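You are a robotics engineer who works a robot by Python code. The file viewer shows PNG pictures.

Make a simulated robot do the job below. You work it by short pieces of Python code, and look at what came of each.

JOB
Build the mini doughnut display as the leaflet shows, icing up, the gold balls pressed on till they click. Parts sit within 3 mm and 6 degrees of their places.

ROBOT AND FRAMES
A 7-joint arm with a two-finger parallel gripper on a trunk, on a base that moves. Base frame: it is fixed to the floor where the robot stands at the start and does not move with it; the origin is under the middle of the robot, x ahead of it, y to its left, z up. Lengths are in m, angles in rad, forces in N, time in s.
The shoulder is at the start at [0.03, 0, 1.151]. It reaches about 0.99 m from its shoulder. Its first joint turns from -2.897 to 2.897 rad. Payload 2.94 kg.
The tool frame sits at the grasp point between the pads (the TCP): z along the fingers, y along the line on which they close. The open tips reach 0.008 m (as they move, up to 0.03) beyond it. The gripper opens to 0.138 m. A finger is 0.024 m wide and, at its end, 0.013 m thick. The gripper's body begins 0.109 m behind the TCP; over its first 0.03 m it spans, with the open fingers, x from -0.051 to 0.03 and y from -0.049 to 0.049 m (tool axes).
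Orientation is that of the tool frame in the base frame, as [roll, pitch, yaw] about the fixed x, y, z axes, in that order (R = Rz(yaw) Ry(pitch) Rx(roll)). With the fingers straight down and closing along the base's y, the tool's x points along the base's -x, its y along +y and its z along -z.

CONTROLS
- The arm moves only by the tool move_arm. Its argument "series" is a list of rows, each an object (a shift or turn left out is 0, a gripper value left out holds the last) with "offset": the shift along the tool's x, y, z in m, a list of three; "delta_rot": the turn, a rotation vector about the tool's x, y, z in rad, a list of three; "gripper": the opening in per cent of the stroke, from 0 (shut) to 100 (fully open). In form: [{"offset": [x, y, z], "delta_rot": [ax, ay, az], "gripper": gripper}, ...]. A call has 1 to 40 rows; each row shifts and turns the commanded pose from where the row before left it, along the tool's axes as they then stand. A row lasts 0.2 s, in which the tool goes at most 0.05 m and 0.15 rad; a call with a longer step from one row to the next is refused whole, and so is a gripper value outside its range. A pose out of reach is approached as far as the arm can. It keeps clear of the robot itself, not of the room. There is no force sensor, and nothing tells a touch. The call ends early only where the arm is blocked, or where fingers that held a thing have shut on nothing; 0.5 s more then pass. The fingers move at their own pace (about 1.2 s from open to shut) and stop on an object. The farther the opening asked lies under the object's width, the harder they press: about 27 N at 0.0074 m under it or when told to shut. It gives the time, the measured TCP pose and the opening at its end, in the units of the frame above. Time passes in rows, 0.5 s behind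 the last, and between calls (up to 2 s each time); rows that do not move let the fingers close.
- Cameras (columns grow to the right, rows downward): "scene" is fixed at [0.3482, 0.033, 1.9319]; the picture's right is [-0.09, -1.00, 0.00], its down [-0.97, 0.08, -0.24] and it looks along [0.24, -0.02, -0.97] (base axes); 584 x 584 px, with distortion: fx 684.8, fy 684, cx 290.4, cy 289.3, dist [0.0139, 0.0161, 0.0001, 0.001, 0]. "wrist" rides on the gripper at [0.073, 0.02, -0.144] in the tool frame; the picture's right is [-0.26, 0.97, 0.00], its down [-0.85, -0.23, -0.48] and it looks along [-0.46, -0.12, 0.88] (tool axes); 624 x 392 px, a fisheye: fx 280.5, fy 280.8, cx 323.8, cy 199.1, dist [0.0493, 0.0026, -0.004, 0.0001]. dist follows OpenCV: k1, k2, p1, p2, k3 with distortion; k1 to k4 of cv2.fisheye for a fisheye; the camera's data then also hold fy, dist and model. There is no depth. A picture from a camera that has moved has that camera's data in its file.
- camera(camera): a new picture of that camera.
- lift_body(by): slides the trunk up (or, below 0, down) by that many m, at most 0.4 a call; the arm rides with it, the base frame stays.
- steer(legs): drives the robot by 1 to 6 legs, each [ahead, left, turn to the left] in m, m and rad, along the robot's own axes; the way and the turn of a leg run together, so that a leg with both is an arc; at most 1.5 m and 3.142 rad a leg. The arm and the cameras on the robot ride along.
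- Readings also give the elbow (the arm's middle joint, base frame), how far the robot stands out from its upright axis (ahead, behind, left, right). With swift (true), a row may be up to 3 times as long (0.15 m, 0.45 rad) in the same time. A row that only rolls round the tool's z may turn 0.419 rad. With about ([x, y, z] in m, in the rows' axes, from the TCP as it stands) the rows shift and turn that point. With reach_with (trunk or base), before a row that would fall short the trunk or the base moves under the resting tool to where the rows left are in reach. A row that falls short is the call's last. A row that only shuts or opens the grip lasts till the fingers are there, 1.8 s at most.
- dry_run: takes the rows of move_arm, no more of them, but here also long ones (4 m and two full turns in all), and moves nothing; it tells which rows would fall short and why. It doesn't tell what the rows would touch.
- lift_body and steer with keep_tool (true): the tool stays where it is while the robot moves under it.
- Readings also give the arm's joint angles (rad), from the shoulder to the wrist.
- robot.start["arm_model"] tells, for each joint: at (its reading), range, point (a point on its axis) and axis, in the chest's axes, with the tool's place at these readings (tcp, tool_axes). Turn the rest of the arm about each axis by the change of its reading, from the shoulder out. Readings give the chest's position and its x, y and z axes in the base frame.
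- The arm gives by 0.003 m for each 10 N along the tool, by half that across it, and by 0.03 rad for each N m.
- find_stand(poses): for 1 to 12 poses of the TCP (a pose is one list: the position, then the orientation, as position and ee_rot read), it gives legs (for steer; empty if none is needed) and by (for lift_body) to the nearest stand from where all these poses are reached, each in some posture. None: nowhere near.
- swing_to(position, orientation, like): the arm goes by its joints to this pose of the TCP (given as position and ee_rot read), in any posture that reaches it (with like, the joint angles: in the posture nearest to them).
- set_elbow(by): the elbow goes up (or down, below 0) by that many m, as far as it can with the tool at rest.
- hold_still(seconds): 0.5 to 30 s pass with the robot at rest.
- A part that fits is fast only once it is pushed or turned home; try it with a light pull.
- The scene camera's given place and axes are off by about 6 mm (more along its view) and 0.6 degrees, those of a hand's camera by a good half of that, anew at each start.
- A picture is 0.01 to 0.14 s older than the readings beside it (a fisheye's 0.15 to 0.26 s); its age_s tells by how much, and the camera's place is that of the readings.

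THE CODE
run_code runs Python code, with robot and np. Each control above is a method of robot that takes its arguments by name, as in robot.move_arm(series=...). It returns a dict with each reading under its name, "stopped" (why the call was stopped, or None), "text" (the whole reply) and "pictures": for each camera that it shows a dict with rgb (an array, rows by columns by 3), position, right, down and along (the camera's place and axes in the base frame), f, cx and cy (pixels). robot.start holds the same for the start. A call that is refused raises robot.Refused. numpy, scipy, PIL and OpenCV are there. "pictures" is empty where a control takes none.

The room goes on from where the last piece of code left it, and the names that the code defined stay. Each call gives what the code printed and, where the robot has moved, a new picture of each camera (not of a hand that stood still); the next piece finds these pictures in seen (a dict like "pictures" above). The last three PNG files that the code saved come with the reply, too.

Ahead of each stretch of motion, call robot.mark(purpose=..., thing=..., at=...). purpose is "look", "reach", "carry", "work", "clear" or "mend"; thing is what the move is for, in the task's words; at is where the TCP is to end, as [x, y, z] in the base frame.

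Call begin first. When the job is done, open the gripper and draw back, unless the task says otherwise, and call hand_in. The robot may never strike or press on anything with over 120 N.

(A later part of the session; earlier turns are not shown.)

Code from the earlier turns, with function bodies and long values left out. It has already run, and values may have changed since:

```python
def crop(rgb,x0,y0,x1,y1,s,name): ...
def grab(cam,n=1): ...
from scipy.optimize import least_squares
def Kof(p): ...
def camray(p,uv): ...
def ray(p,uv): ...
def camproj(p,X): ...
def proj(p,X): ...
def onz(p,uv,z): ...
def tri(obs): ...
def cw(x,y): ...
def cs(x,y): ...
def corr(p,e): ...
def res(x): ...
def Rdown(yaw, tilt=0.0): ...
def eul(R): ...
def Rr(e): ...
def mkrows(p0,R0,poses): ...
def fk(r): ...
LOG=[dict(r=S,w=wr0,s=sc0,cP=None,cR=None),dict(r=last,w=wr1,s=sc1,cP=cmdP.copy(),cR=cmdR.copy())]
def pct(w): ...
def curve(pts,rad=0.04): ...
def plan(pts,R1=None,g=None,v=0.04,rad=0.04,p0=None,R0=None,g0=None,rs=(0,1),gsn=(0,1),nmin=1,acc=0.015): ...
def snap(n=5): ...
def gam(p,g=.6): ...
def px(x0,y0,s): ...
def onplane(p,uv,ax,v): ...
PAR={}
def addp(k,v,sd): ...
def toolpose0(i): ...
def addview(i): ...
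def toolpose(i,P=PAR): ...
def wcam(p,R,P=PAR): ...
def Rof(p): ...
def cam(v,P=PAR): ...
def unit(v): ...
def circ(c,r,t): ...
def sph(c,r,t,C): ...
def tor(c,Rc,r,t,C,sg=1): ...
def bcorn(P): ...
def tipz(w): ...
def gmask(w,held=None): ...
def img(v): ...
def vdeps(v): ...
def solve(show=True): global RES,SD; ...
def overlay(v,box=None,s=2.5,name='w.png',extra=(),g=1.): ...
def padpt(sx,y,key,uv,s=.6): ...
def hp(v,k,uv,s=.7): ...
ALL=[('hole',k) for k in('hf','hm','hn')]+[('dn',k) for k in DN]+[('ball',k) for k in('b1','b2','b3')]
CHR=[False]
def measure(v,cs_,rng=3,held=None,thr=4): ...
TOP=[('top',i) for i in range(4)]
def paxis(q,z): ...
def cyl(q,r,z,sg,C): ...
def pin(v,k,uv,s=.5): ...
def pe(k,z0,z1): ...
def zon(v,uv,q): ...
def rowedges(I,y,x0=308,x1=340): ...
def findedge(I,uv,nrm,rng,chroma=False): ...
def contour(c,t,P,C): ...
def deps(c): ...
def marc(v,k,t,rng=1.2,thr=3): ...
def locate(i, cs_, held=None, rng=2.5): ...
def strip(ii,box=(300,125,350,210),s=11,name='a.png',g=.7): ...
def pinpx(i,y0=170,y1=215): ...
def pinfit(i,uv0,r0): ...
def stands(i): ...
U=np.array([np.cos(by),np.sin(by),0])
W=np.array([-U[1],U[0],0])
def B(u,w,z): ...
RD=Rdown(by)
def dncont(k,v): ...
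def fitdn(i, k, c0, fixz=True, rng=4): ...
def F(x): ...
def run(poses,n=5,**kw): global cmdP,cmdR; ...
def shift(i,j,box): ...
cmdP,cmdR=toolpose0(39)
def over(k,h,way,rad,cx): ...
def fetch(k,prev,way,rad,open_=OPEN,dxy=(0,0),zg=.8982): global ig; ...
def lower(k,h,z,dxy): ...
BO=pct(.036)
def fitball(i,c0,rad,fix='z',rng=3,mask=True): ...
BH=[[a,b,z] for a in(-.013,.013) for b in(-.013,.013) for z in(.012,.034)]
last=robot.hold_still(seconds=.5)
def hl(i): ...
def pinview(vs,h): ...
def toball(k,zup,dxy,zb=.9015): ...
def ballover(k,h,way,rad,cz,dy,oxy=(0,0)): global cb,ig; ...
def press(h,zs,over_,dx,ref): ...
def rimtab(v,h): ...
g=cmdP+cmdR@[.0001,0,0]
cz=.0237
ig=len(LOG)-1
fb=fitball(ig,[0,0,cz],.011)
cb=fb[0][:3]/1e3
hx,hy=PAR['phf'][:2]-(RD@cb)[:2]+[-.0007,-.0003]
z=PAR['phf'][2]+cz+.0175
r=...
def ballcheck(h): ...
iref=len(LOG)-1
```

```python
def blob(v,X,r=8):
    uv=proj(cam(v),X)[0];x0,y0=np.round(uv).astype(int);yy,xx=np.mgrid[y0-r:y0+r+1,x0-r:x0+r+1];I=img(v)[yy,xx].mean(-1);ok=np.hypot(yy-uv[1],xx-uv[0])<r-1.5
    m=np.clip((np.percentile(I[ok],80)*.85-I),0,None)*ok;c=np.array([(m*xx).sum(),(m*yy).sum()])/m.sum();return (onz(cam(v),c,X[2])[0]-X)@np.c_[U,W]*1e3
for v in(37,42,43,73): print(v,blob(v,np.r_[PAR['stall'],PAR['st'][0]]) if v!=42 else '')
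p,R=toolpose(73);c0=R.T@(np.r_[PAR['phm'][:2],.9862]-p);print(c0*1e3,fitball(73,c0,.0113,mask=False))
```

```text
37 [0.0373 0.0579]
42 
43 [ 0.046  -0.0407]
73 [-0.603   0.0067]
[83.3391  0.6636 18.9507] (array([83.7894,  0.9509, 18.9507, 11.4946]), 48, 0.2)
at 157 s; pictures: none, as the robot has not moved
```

```python
def ballcheck(h):
    i=len(LOG)-1;p,R=locate(i,ALL+TOP,BH);stands(i);p,R=locate(i,ALL+TOP,BH);e=R.T@(PAR['p'+h]-p)*1e3
    c0=R.T@(np.r_[PAR['phm'][:2],.9862]-p);fb=fitball(i,c0,.0113,mask=False)[0];e[0]+=fb[0]-c0[0]*1e3+.1
    print('pin in tool',e,'stand',blob(i,np.r_[PAR['stall'],PAR['st'][0]]),'mid ball',fb[:2]-c0[:2]*1e3,'z',p[2].round(4),last['chest axes'][0][2])
    strip([i-1,i],(275,115,375,215),7);return e
g=cmdP+cmdR@[-.001,.0002,.0035]
robot.mark(purpose='carry',thing='gold ball',at=list(g-[0,0,.007]))
r=run([((g+cmdP)/2,RD,None),(g,RD,None)]);e_=ballcheck('hf');d=e_[:2]/1e3-cb[:2];print(d)
if np.linalg.norm(d)<.0008:
    g=cmdP+cmdR@[d[0]*.5,d[1]*.5,.007]
    r=run(plan([g],v=.003,acc=.004));ballcheck('hf');print(hl(len(LOG)-1)-hl(73))
```

```text
# 74 t 157.9 cmd [0.65   0.0312 1.0035] w 0.0233 q [-0.044, 0.611, -0.101, 1.506, 0.068, 1.023, -0.003] chest [0.0894, -0.1273, 1.1504]
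  mm: read [-0.3991 -0.1188 -1.2234] cam [-0.031   0.0693 -1.8944] fk [-0.1388  0.5186 -1.2969]
  mrad: read [ 0.5541 -5.0044  2.6954] cam [ 2.5288 -4.4264  1.1863]
view 74 n 2 rms 0.17 pose-cmd mm [-0.2122  0.0147 -1.3094] mrad [ 1.5403 -4.6621  1.938 ]
view 74 n 3 rms 0.24 pose-cmd mm [-0.4977 -0.0632 -1.4756] mrad [ 1.5236 -4.5402  2.0488]
pin in tool [ 0.3515 -0.3312 36.2218] stand [-0.4391 -0.1018] mid ball [-0.3358  0.2539] z 1.002 0.0
[-0.0003 -0.0001]
# 75 t 158.8 cmd [0.6502 0.0312 0.9965] w 0.0233 q [-0.044, 0.62, -0.101, 1.513, 0.07, 1.009, -0.003] chest [0.0895, -0.1273, 1.1504]
  mm: read [-0.0655 -0.2898  0.6766] cam [-0.1927  0.6506 -0.8476] fk [-0.7442  0.4925 -1.5137]
  mrad: read [ 0.5541 -5.0044  2.6954] cam [ 2.9231 -3.7391  2.446 ]
view 75 n 2 rms 0.17 pose-cmd mm [-0.0141 -0.198  -0.0743] mrad [ 1.6612 -4.4004  2.5156]
view 75 n 3 rms 0.19 pose-cmd mm [-0.0655 -0.1982 -0.0917] mrad [ 1.6639 -4.3718  2.5817]
pin in tool [ 0.9276 -0.038  30.6035] stand [-0.2619 -0.0703] mid ball [-0.2747  0.2264] z 0.9964 -0.0001
[-0.0424 -0.0083]
at 159 s; pictures: scene, wrist, a.png
```

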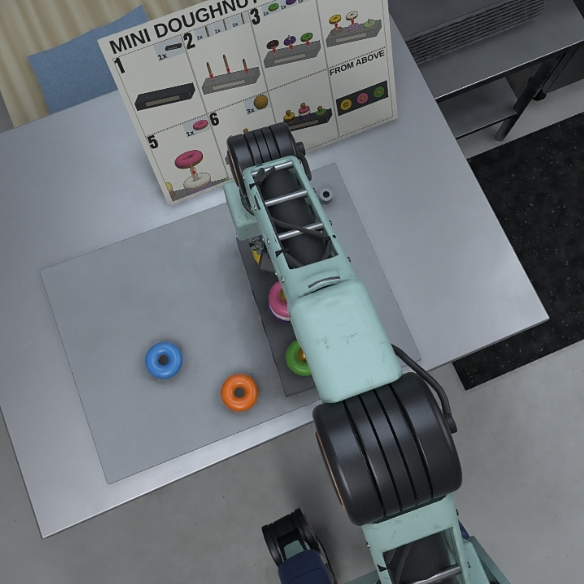

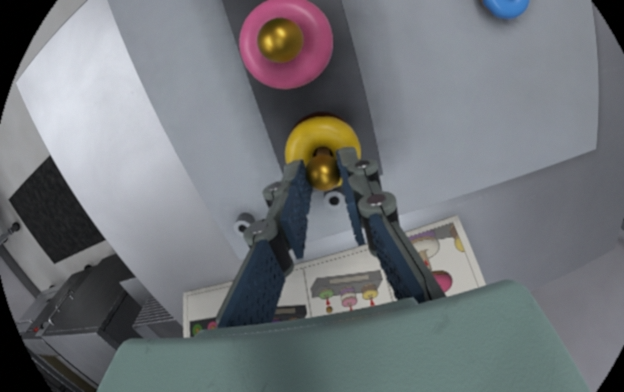

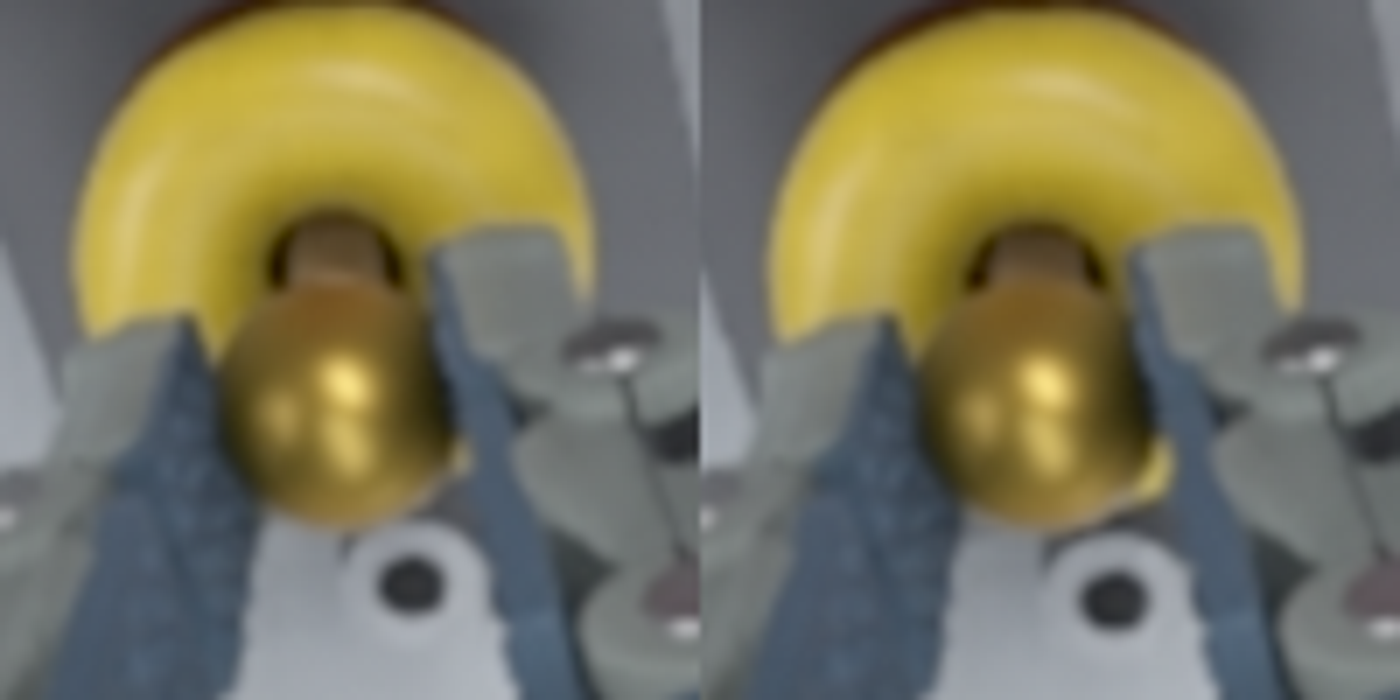

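```python
s=cmdP.copy();s[2]=.9903;g=s+cmdR@(np.array([.17,-.03,1])*.007)
robot.mark(purpose='work',thing='gold ball',at=list(g))
r=run([(s+[0,0,.001],RD,None),((s+g)/2,RD,None),(g,RD,None)]);ballcheck('hf');print(hl(len(LOG)-1)-hl(73));zs=toolpose(len(LOG)-1)[0][2]
g=s.copy();g[2]=zs+.0195
robot.mark(purpose='work',thing='gold ball',at=list(g))
r=run([(s-[0,0,.001],RD,None),(s+[0,0,.006],RD,None),(s+[0,0,.013],RD,None),(g,RD,None),(g,RD,None),(g,RD,None)],n=10);ballcheck('hf');print(hl(len(LOG)-1)-hl(73))
pinview([73,74,len(LOG)-1],'hf');rimtab(74,'hf');rimtab(len(LOG)-1,'hf')
```

```text
# 76 t 159.7 cmd [0.6491 0.0307 0.9833] w 0.0229 q [-0.042, 0.627, -0.099, 1.522, 0.07, 0.986, -0.003] chest [0.0884, -0.1289, 1.1516]
  mm: read [0.7468 0.3825 6.7   ] cam [ 0.6571 -0.3253  6.6757] fk [ 0.8372 -0.7998  7.0312]
  mrad: read [  1.3706 -13.0253  -0.3135] cam [  3.9835 -10.2993   1.1243]
view 76 n 2 rms 0.37 pose-cmd mm [0.6689 0.4652 6.4307] mrad [  2.8391 -11.6456   0.47  ]
view 76 n 3 rms 0.38 pose-cmd mm [0.7463 0.4878 6.4508] mrad [  2.8466 -11.6846   0.4224]
pin in tool [ 1.1033 -0.3    23.917 ] stand [-0.2513 -0.3195] mid ball [-0.0002  0.3818] z 0.9898 0.0013
[0.0033 0.6168]
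# 77 t 161.0 cmd [0.6502 0.0312 1.0093] w 0.0229 q [-0.047, 0.606, -0.101, 1.499, 0.065, 1.037, 0.002] chest [0.0893, -0.1282, 1.1513]
  mm: read [-0.0655  1.2102 -1.8508] cam [ 0.9128  0.5815 -2.4572] fk [-0.9221  0.7767 -1.2129]
  mrad: read [-2.371  -5.682   1.6879] cam [ 0.3227 -5.1917  1.1937]
view 77 n 2 rms 0.15 pose-cmd mm [ 0.4066  0.9591 -2.3179] mrad [-0.9621 -5.4549  1.3781]
view 77 n 2 rms 0.15 pose-cmd mm [ 0.406   0.9619 -2.3304] mrad [-0.9601 -5.4565  1.3764]
pin in tool [ 1.3204 -0.9541 41.0901] stand [ 0.2885 -0.1146] mid ball [-0.6713  0.3494] z 1.0069 -0.0001
[0.0043 1.2518]
74 [320.7963 153.8784]
[[16 22 23 22 22 21 21 20 20 21 21 18  8]
 [20 25 26 25 24 23 22 21 21 22 23 21 13]
 [24 30 30 28 27 25 23 23 22 23 25 24 17]
 [28 35 35 34 33 32 30 28 27 27 27 26 19]
 [29 35 36 36 38 39 38 37 34 31 29 27 21]
 [26 30 29 30 32 33 34 33 32 29 28 28 24]
 [23 24 22 21 21 22 22 23 23 24 26 27 26]
 [21 19 17 16 15 16 16 17 18 20 22 24 25]
 [19 16 15 14 14 15 15 16 17 18 19 20 22]]
77 [319.5874 150.2788]
[[ 1  9 21 25 23 22 21 20 19 18 18 17 15]
 [ 4 15 25 28 25 24 23 22 21 20 20 20 19]
 [ 6 19 28 30 28 26 24 23 22 22 21 22 21]
 [ 7 21 30 32 30 28 27 26 25 24 23 24 24]
 [ 8 23 32 35 33 31 30 29 28 27 26 26 26]
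 [ 9 26 36 39 37 35 34 33 31 31 30 29 29]
 [13 31 41 43 41 39 37 36 35 34 33 32 32]
 [17 37 46 46 43 41 40 38 37 37 36 35 35]
 [19 39 48 46 42 40 38 37 36 36 36 36 36]]
at 161 s; pictures: scene, wrist, a.png, w.png
```

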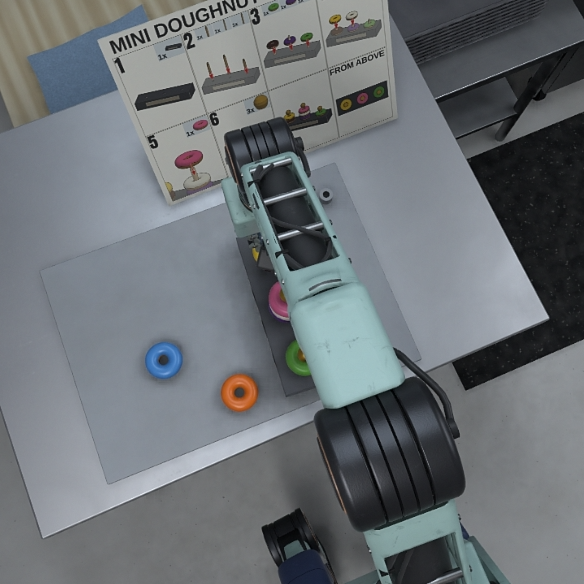

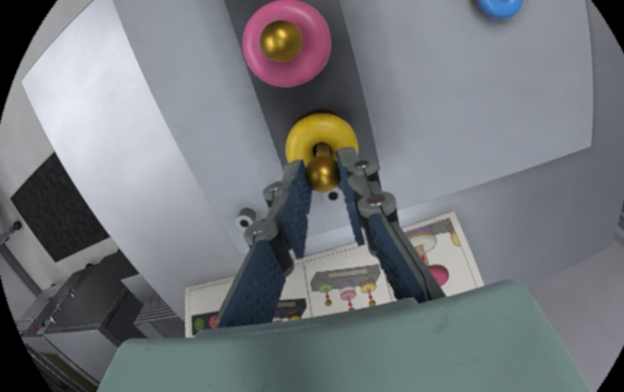

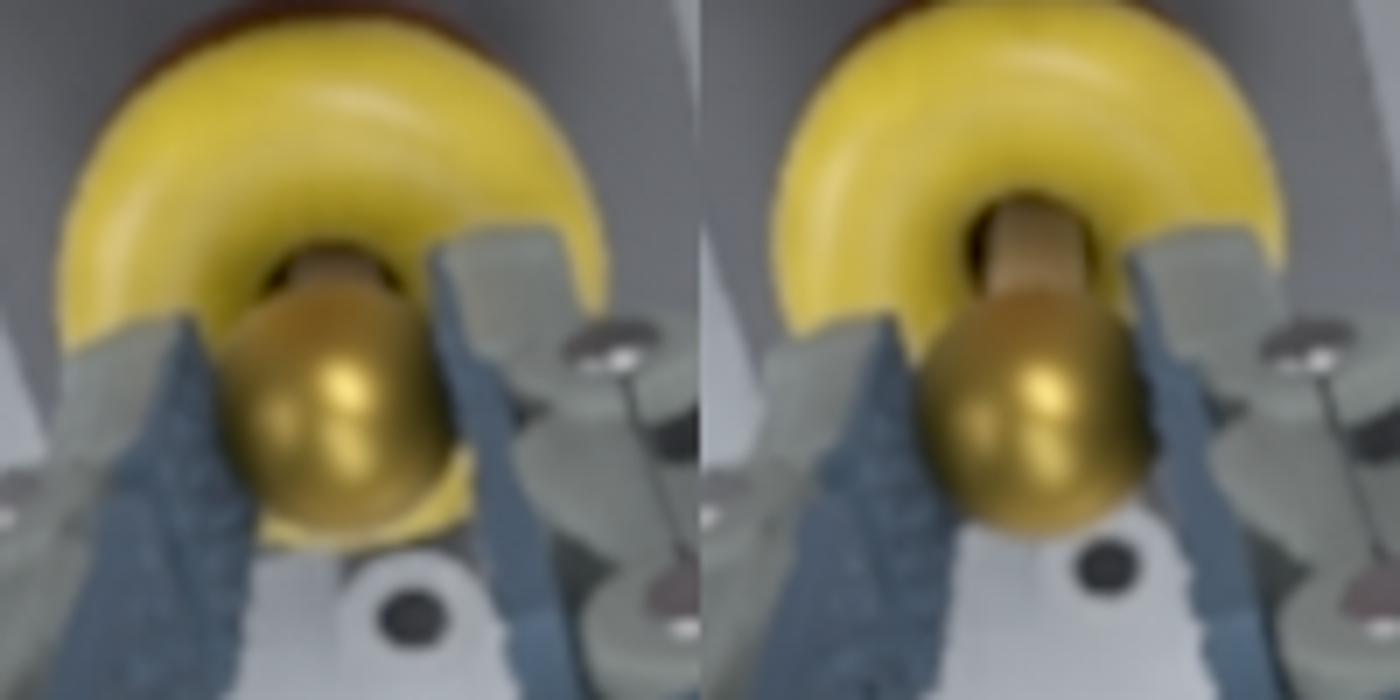

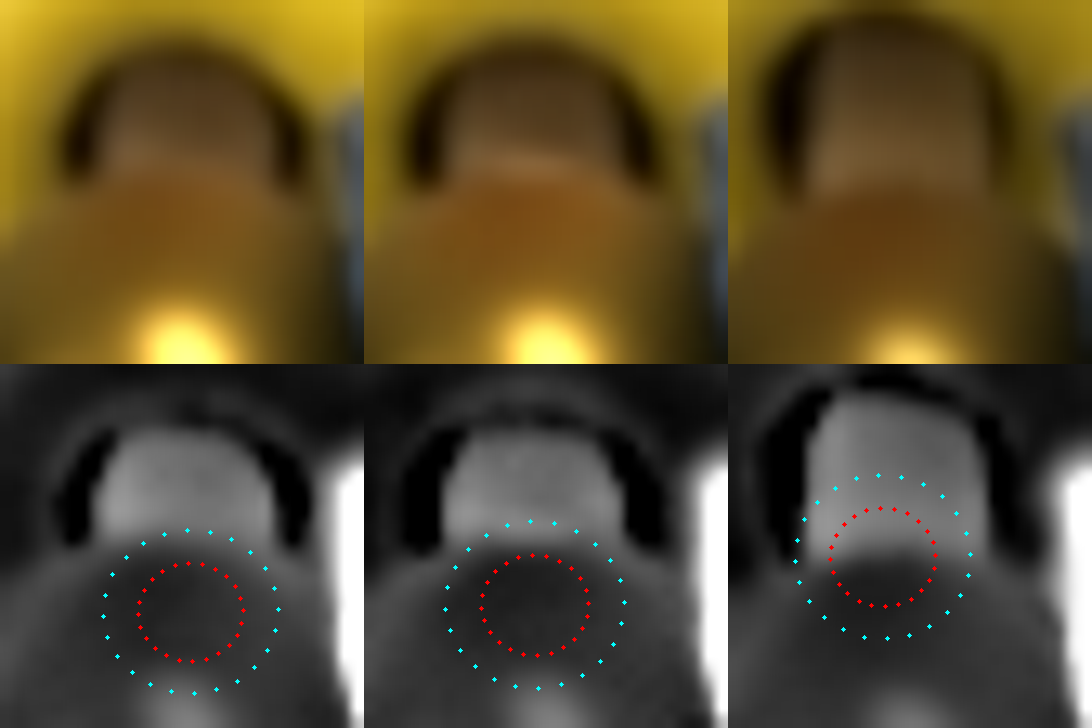

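```python
g=cmdP+cmdR@np.array([.0003,-.0005,0]); g[2]=0.9885
robot.mark(purpose='work',thing='gold ball',at=[float(x) for x in g])
r=run(plan([g],v=.005,acc=.004))
ballcheck('hf')
```

```text
# 78 t 162.5 cmd [0.65   0.0306 0.9885] w 0.0229 q [-0.04, 0.627, -0.098, 1.518, 0.07, 0.991, -0.007] chest [0.0889, -0.1282, 1.1514]
  mm: read [0.5144 1.0648 1.1   ] cam [ 0.7419 -0.3921  0.7561] fk [ 0.7335 -0.3363  2.3298]
  mrad: read [ 0.9996 -6.9536  0.6948] cam [ 4.2721 -4.8399  1.2421]
view 78 n 2 rms 0.37 pose-cmd mm [0.621  0.5641 0.6024] mrad [ 2.7508 -5.8996  1.0717]
view 78 n 3 rms 0.36 pose-cmd mm [0.1545 0.4536 0.4618] mrad [ 2.7119 -5.7054  1.0908]
pin in tool [ 1.3513 -0.137  23.1316] stand [-0.2112 -0.3186] mid ball [0.0871 0.2186] z 0.989 0.0004
at 163 s; pictures: scene, wrist, a.png
```

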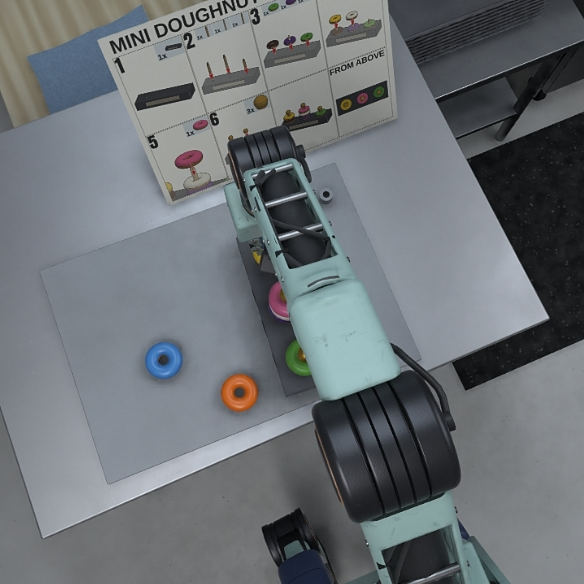

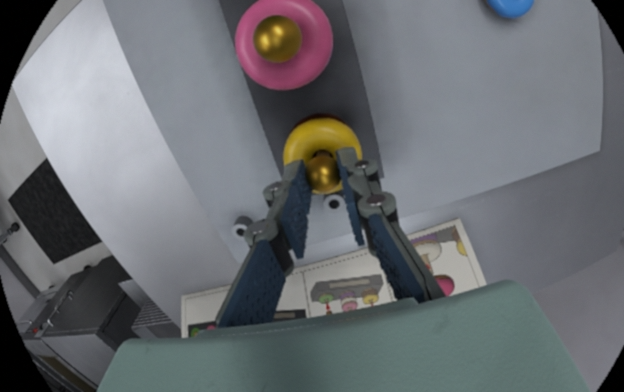

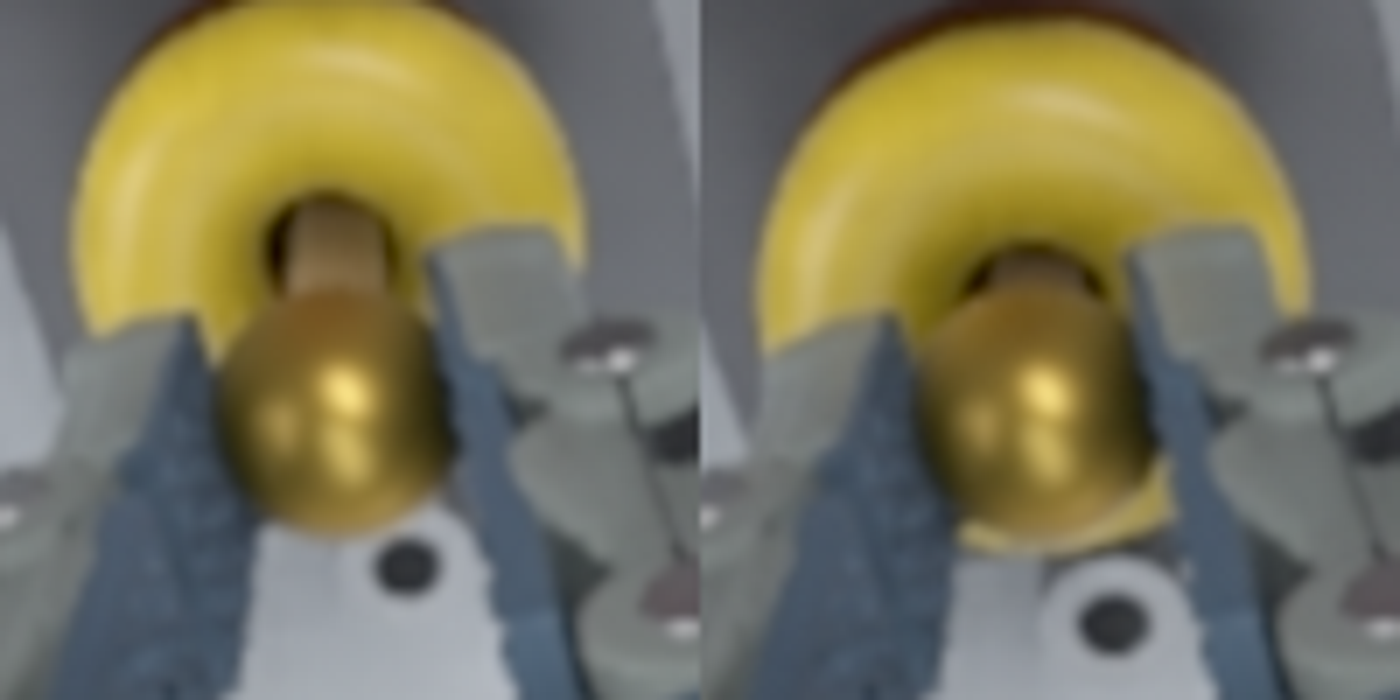

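```python
end=np.array([0.585,-0.16,1.10])
robot.mark(purpose='clear',thing='gold ball',at=[float(x) for x in end])
pA=cmdP+np.array([0,0,.0012])
ps=[(pA,cmdR,BO)]*2
ps+=plan([np.array([pA[0],pA[1],1.09]),end],g=50,p0=pA,v=.035,acc=.01,rad=.03,gsn=(0.4,1))
for p_,R_,g_ in ps: print(np.round(p_,4),g_)
```

```text
[0.65   0.0306 0.9897] 26.086956521739125
[0.65   0.0306 0.9897] 26.086956521739125
[0.65   0.0306 0.9962] None
[0.65   0.0306 1.0121] None
[0.65   0.0306 1.0373] None
[0.6497 0.0297 1.0699] None
[0.6424 0.0085 1.0907] None
[ 0.6319 -0.0223  1.0928] 50
[ 0.6214 -0.0532  1.0944] 50
[ 0.6109 -0.0841  1.096 ] 50
[ 0.6003 -0.115   1.0976] 50
[ 0.5922 -0.1388  1.0989] 50
[ 0.5871 -0.1538  1.0997] 50
[ 0.585 -0.16   1.1  ] 50
at 163 s; pictures: none, as the robot has not moved
```

```python
r=run(ps)
print(len(LOG))
```

```text
# 79 t 165.7 cmd [ 0.585 -0.16   1.1  ] w 0.0687 q [0.234, 0.293, -0.19, 1.714, 0.063, 1.134, -0.372] chest [0.0891, -0.1281, 1.1513]
  mm: read [ 0.3  0.6 -0.9] cam [-0.0976 -1.1395 -2.3601] fk [ 0.2026 -0.4851 -0.6944]
  mrad: read [ 0.5516 -5.0047  1.6954] cam [ 2.8533 -3.2672  1.5252]
80
at 166 s; pictures: scene, wrist
```

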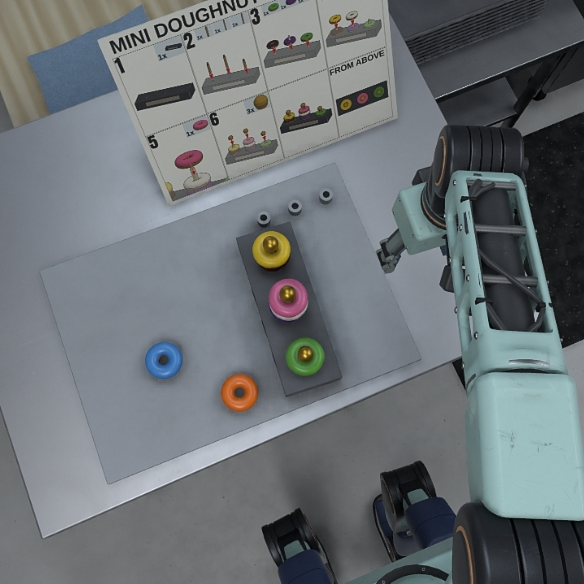

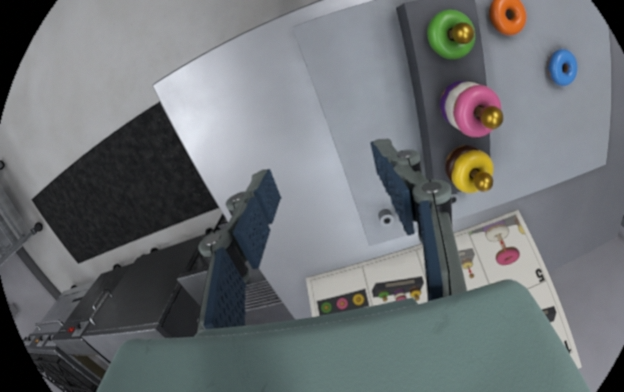

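```python
def avg(camname,n=6):
    return np.mean([robot.camera(camera=camname)['pictures'][camname]['rgb'].astype(float) for _ in range(n)],0).round().astype(np.uint8)
SF=avg('scene');WF=avg('wrist')
crop(SF,90,0,410,210,4.5,'a.png')
crop(SF,220,200,360,410,6,'b.png')
crop(WF,390,0,540,210,6,'c.png')
print({k:np.round(v,4) for k,v in PAR.items() if not (isinstance(k,int) or str(k).startswith('v'))})
print(ALL,TOP)
```

```text
{'es': array([ 0.0046,  0.0025, -0.0092, -0.0025,  0.0018, -0.0052]), 'ew': array([ 0.0005,  0.0032, -0.0006, -0.0038, -0.0011,  0.0069]), 'zm': array([0.8665]), 'zt': array([0.9063]), 'base': array([0.5667, 0.0119, 0.2284, 0.1299, 0.045 ]), 'hf': array([0.6493, 0.031 ]), 'hm': array([0.5666, 0.0118]), 'hn': array([ 0.4838, -0.0074]), 'hr': array([0.0056]), 'white': array([ 0.5081, -0.1218]), 'green': array([ 0.5912, -0.0923]), 'yellow': array([ 0.685 , -0.0702]), 'orange': array([0.4421, 0.0967]), 'brown': array([0.3923, 0.2523]), 'pink': array([0.4866, 0.2984]), 'blue': array([0.5015, 0.2112]), 'b1': array([0.5045, 0.1058]), 'b2': array([0.4408, 0.1741]), 'b3': array([0.3891, 0.1591]), 'purple': array([0.5756, 0.1325]), 'dn': array([0.8781, 0.0171, 0.0113]), 'bl': array([0.8771, 0.0108]), 'biasw': array([0.]), 'biass': array([0.]), 'tip138': array([0.0081]), 'tip32': array([0.0286]), 'padw': array([0.012]), 'pr': array([0.0055]), 'tall': array([0.7215, 0.039 , 0.0076, 0.0017]), 'tallz': array([0.9668]), 'short': array([ 0.7371, -0.0138, -0.0017,  0.0026]), 'shortz': array([0.9261]), 'med': array([ 0.7528, -0.0664, -0.0028,  0.0052]), 'medz': array([0.948]), 'st': array([0.8844, 0.0108]), 'stall': array([0.7208, 0.039 ]), 'smed': array([ 0.7527, -0.0663]), 'sshort': array([ 0.7367, -0.0137]), 'green0': array([ 0.5938, -0.0945]), 'yellow0': array([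 0.6856, -0.0685]), 'phn': array([ 0.484 , -0.0071,  0.9441]), 'phm': array([0.5664, 0.0118, 0.9864]), 'phf': array([0.6492, 0.0308, 0.9658])}
[('dn', 'orange'), ('dn', 'blue')] [('top', 0), ('top', 1), ('top', 2), ('top', 3)]
at 166 s; pictures: a.png, b.png, c.png
```

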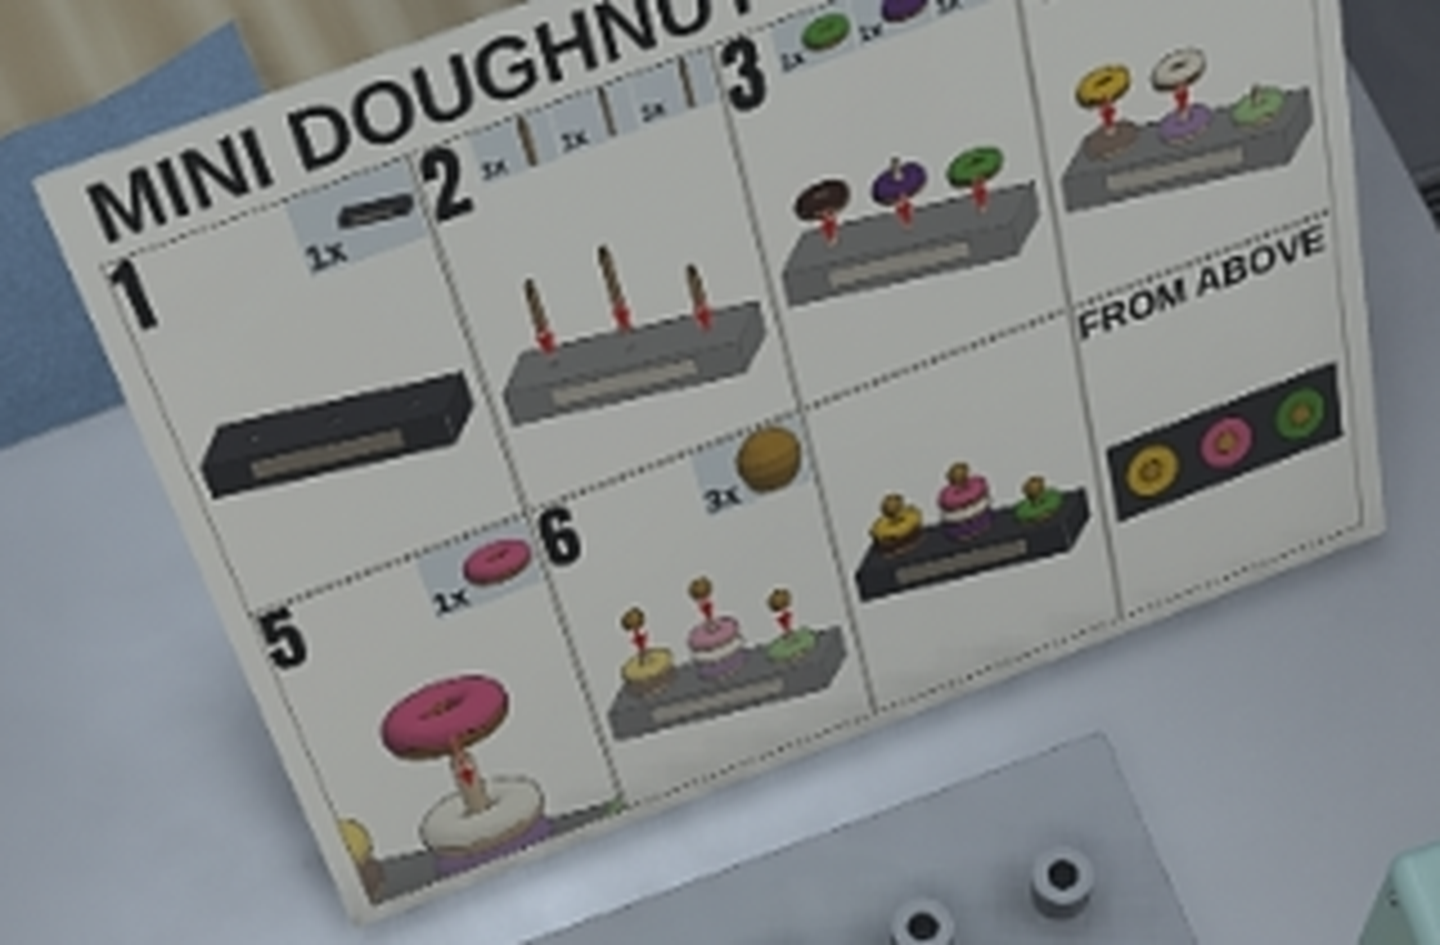

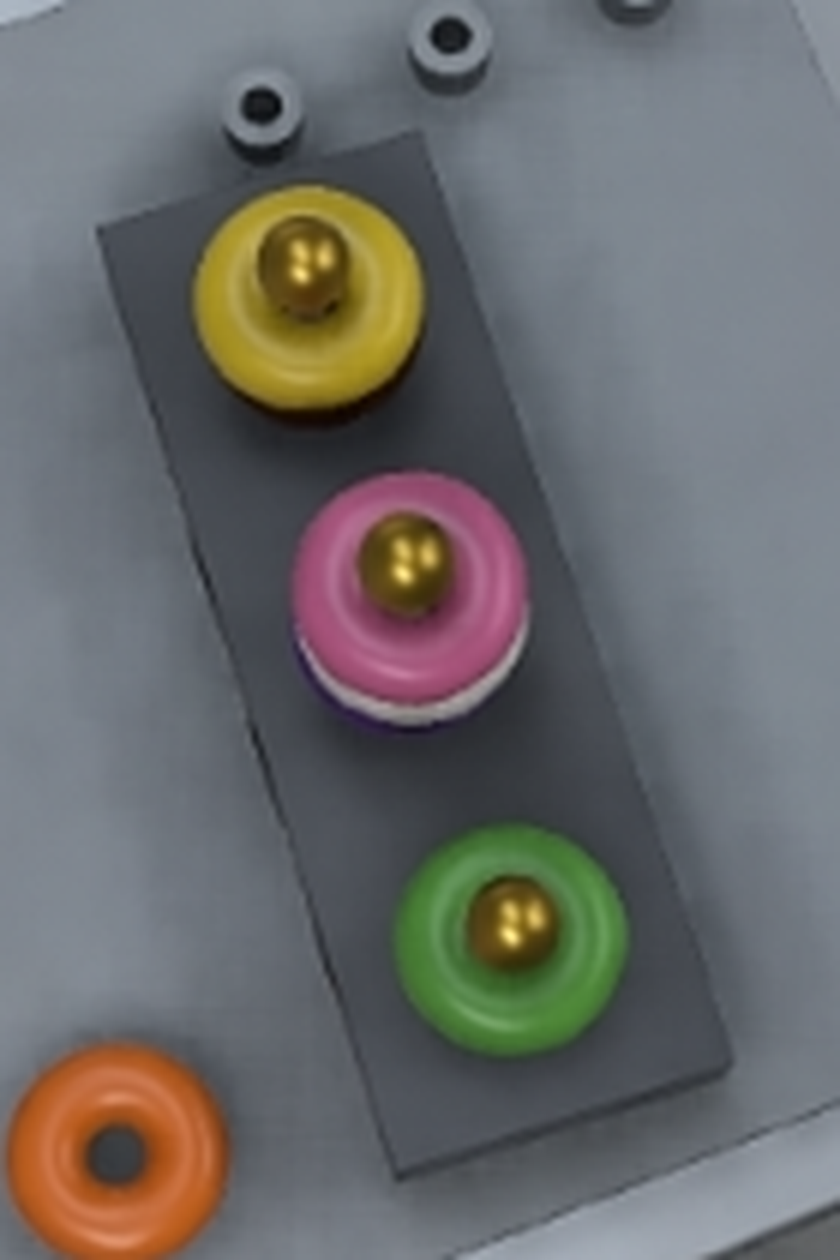

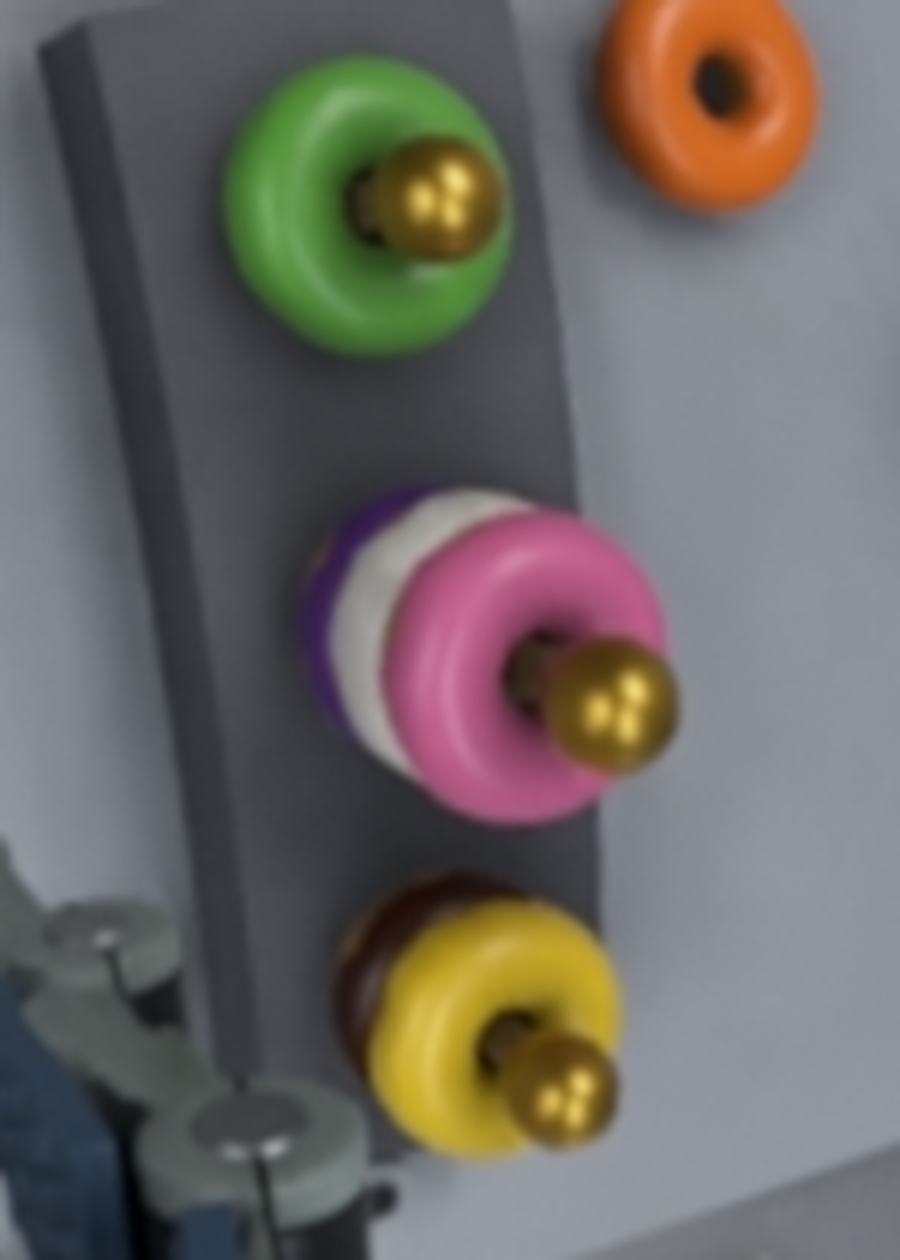

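```python
locate(79,ALL+TOP,rng=4)
Cs,Cw=cam('s'),cam(79)
views=[(Cs,SF.astype(float)),(Cw,WF.astype(float))]
def fit2(kind,c0,chrom=True,rng=2.5):
    x=np.r_[c0,0.0108 if kind=='b' else PAR['dn'][1]]; t=np.linspace(0,2*np.pi,73)[:-1]
    def f(x,t,C):
        return proj(C,sph(x[:3],x[3],t,C['position']) if kind=='b' else tor(x[:3],x[3],PAR['dn'][2],t,C['position']))
    for it in range(3):
        O=[]
        for C,I in views:
            uv=f(x,t,C);n=unit(uv-uv.mean(0));CHR[0]=chrom;s,g_=findedge(I,uv,n,rng if it==0 else 1.5);CHR[0]=False
            ok=g_>2.5;O.append((C,t[ok],(uv+n*s[:,None])[ok],n[ok]))
        o=least_squares(lambda y:np.concatenate([((f(y,t_,C)-q)*n).sum(1) for C,t_,q,n in O]),x,loss='soft_l1',f_scale=.3,x_scale=1e-3);x=o.x
    return x,round(float(np.std(o.fun)),2)
ex={0:[],1:[]}
for h,nd in (('hn',1),('hm',3),('hf',2)):
    ax=PAR[h]
    xb,e=fit2('b',np.r_[ax,PAR['p'+h][2]])
    print(h,'ball off mm',np.round((xb[:2]-ax)*1e3,2),'z',round(xb[2],4),'pin',round(PAR['p'+h][2],4),'r',round(xb[3]*1e3,2),e)
    zc=PAR['zt'][0]+(PAR['dn'][0]-PAR['zm'][0])+(nd-1)*0.021
    xd,e=fit2('d',np.r_[ax,zc])
    print(h,'top doughnut off mm',np.round((xd[:2]-ax)*1e3,2),'z',round(xd[2],4),'guess',round(zc,4),'R',round(xd[3]*1e3,2),e,' ball above',round((xb[2]-xd[2])*1e3,1))
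```

```text
view 79 n 4 rms 0.5 pose-cmd mm [ 0.5531  1.2301 -1.2765] mrad [ 2.4641 -4.5401  1.1293]
hn ball off mm [-0.18  0.17] z 0.9458 pin 0.9441 r 11.12 0.38
hn top doughnut off mm [ 0.09 -0.07] z 0.9185 guess 0.9179 R 17.92 0.26  ball above 27.4
hm ball off mm [-0.22  0.46] z 0.9886 pin 0.9864 r 10.69 0.26
hm top doughnut off mm [ 0.58 -0.45] z 0.9616 guess 0.9599 R 17.92 0.46  ball above 27.0
hf ball off mm [ 0.29 -0.09] z 0.9651 pin 0.9658 r 11.34 0.56
hf top doughnut off mm [-0.41 -0.83] z 0.9361 guess 0.9389 R 19.12 0.48  ball above 29.0
at 166 s; pictures: none, as the robot has not moved
```

```python
t=np.linspace(0,2*np.pi,49)[:-1]
ex=[]
for h,nd in (('hn',1),('hm',3),('hf',2)):
    ax=PAR[h]
    for k in range(nd): ex.append(tor(np.r_[ax,0.9183+k*0.0214],0.0177,PAR['dn'][2],t,Cw['position']))
    ex.append(sph(np.r_[ax,0.9456+(nd-1)*0.0214],0.011,t,Cw['position']))
overlay(79,(410,0,530,205),7,'a.png',ex,0.8)
```

```text
at 166 s; pictures: a.png
```

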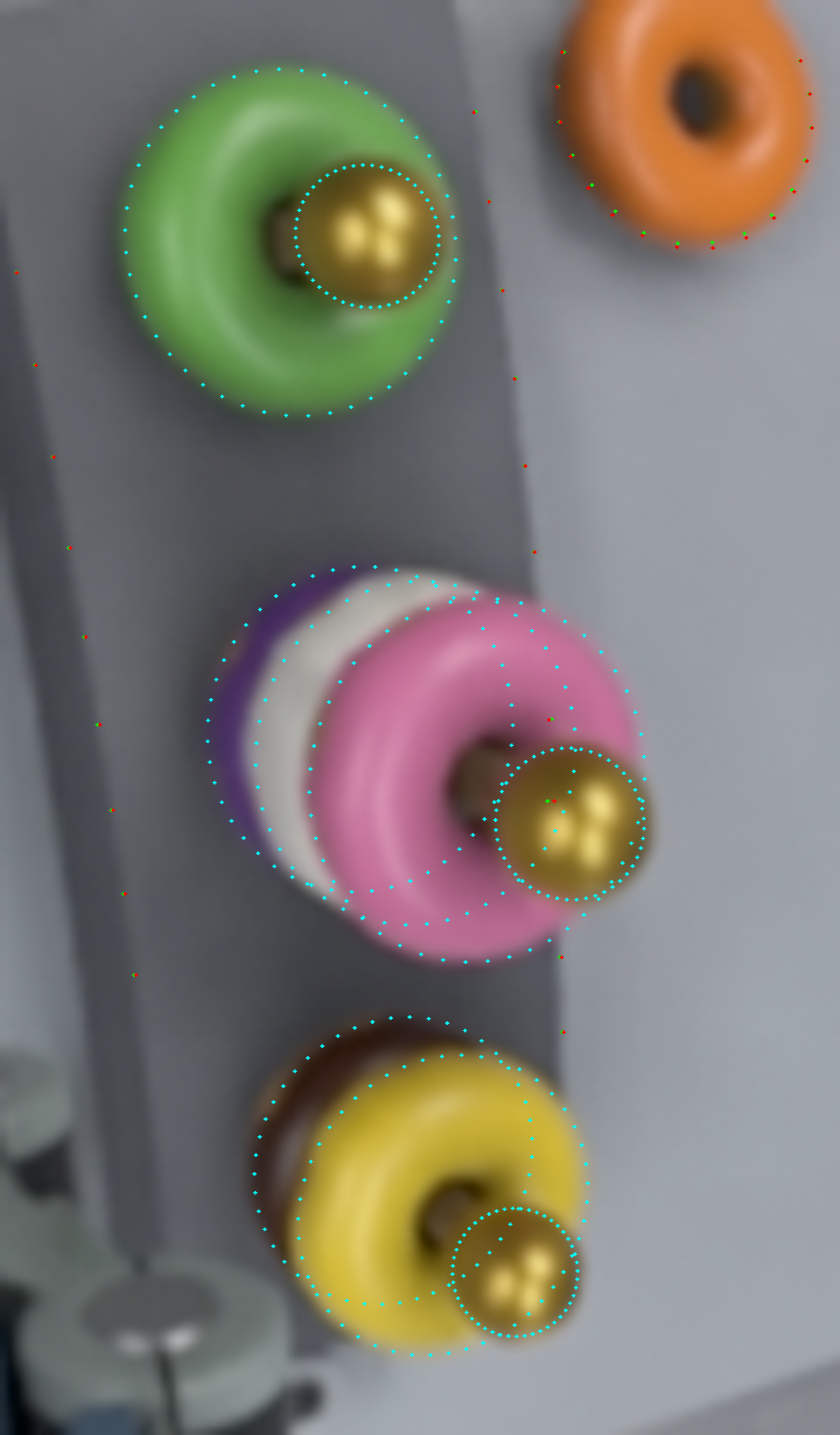

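Request:
hand_in()

```text
Handed in.
```

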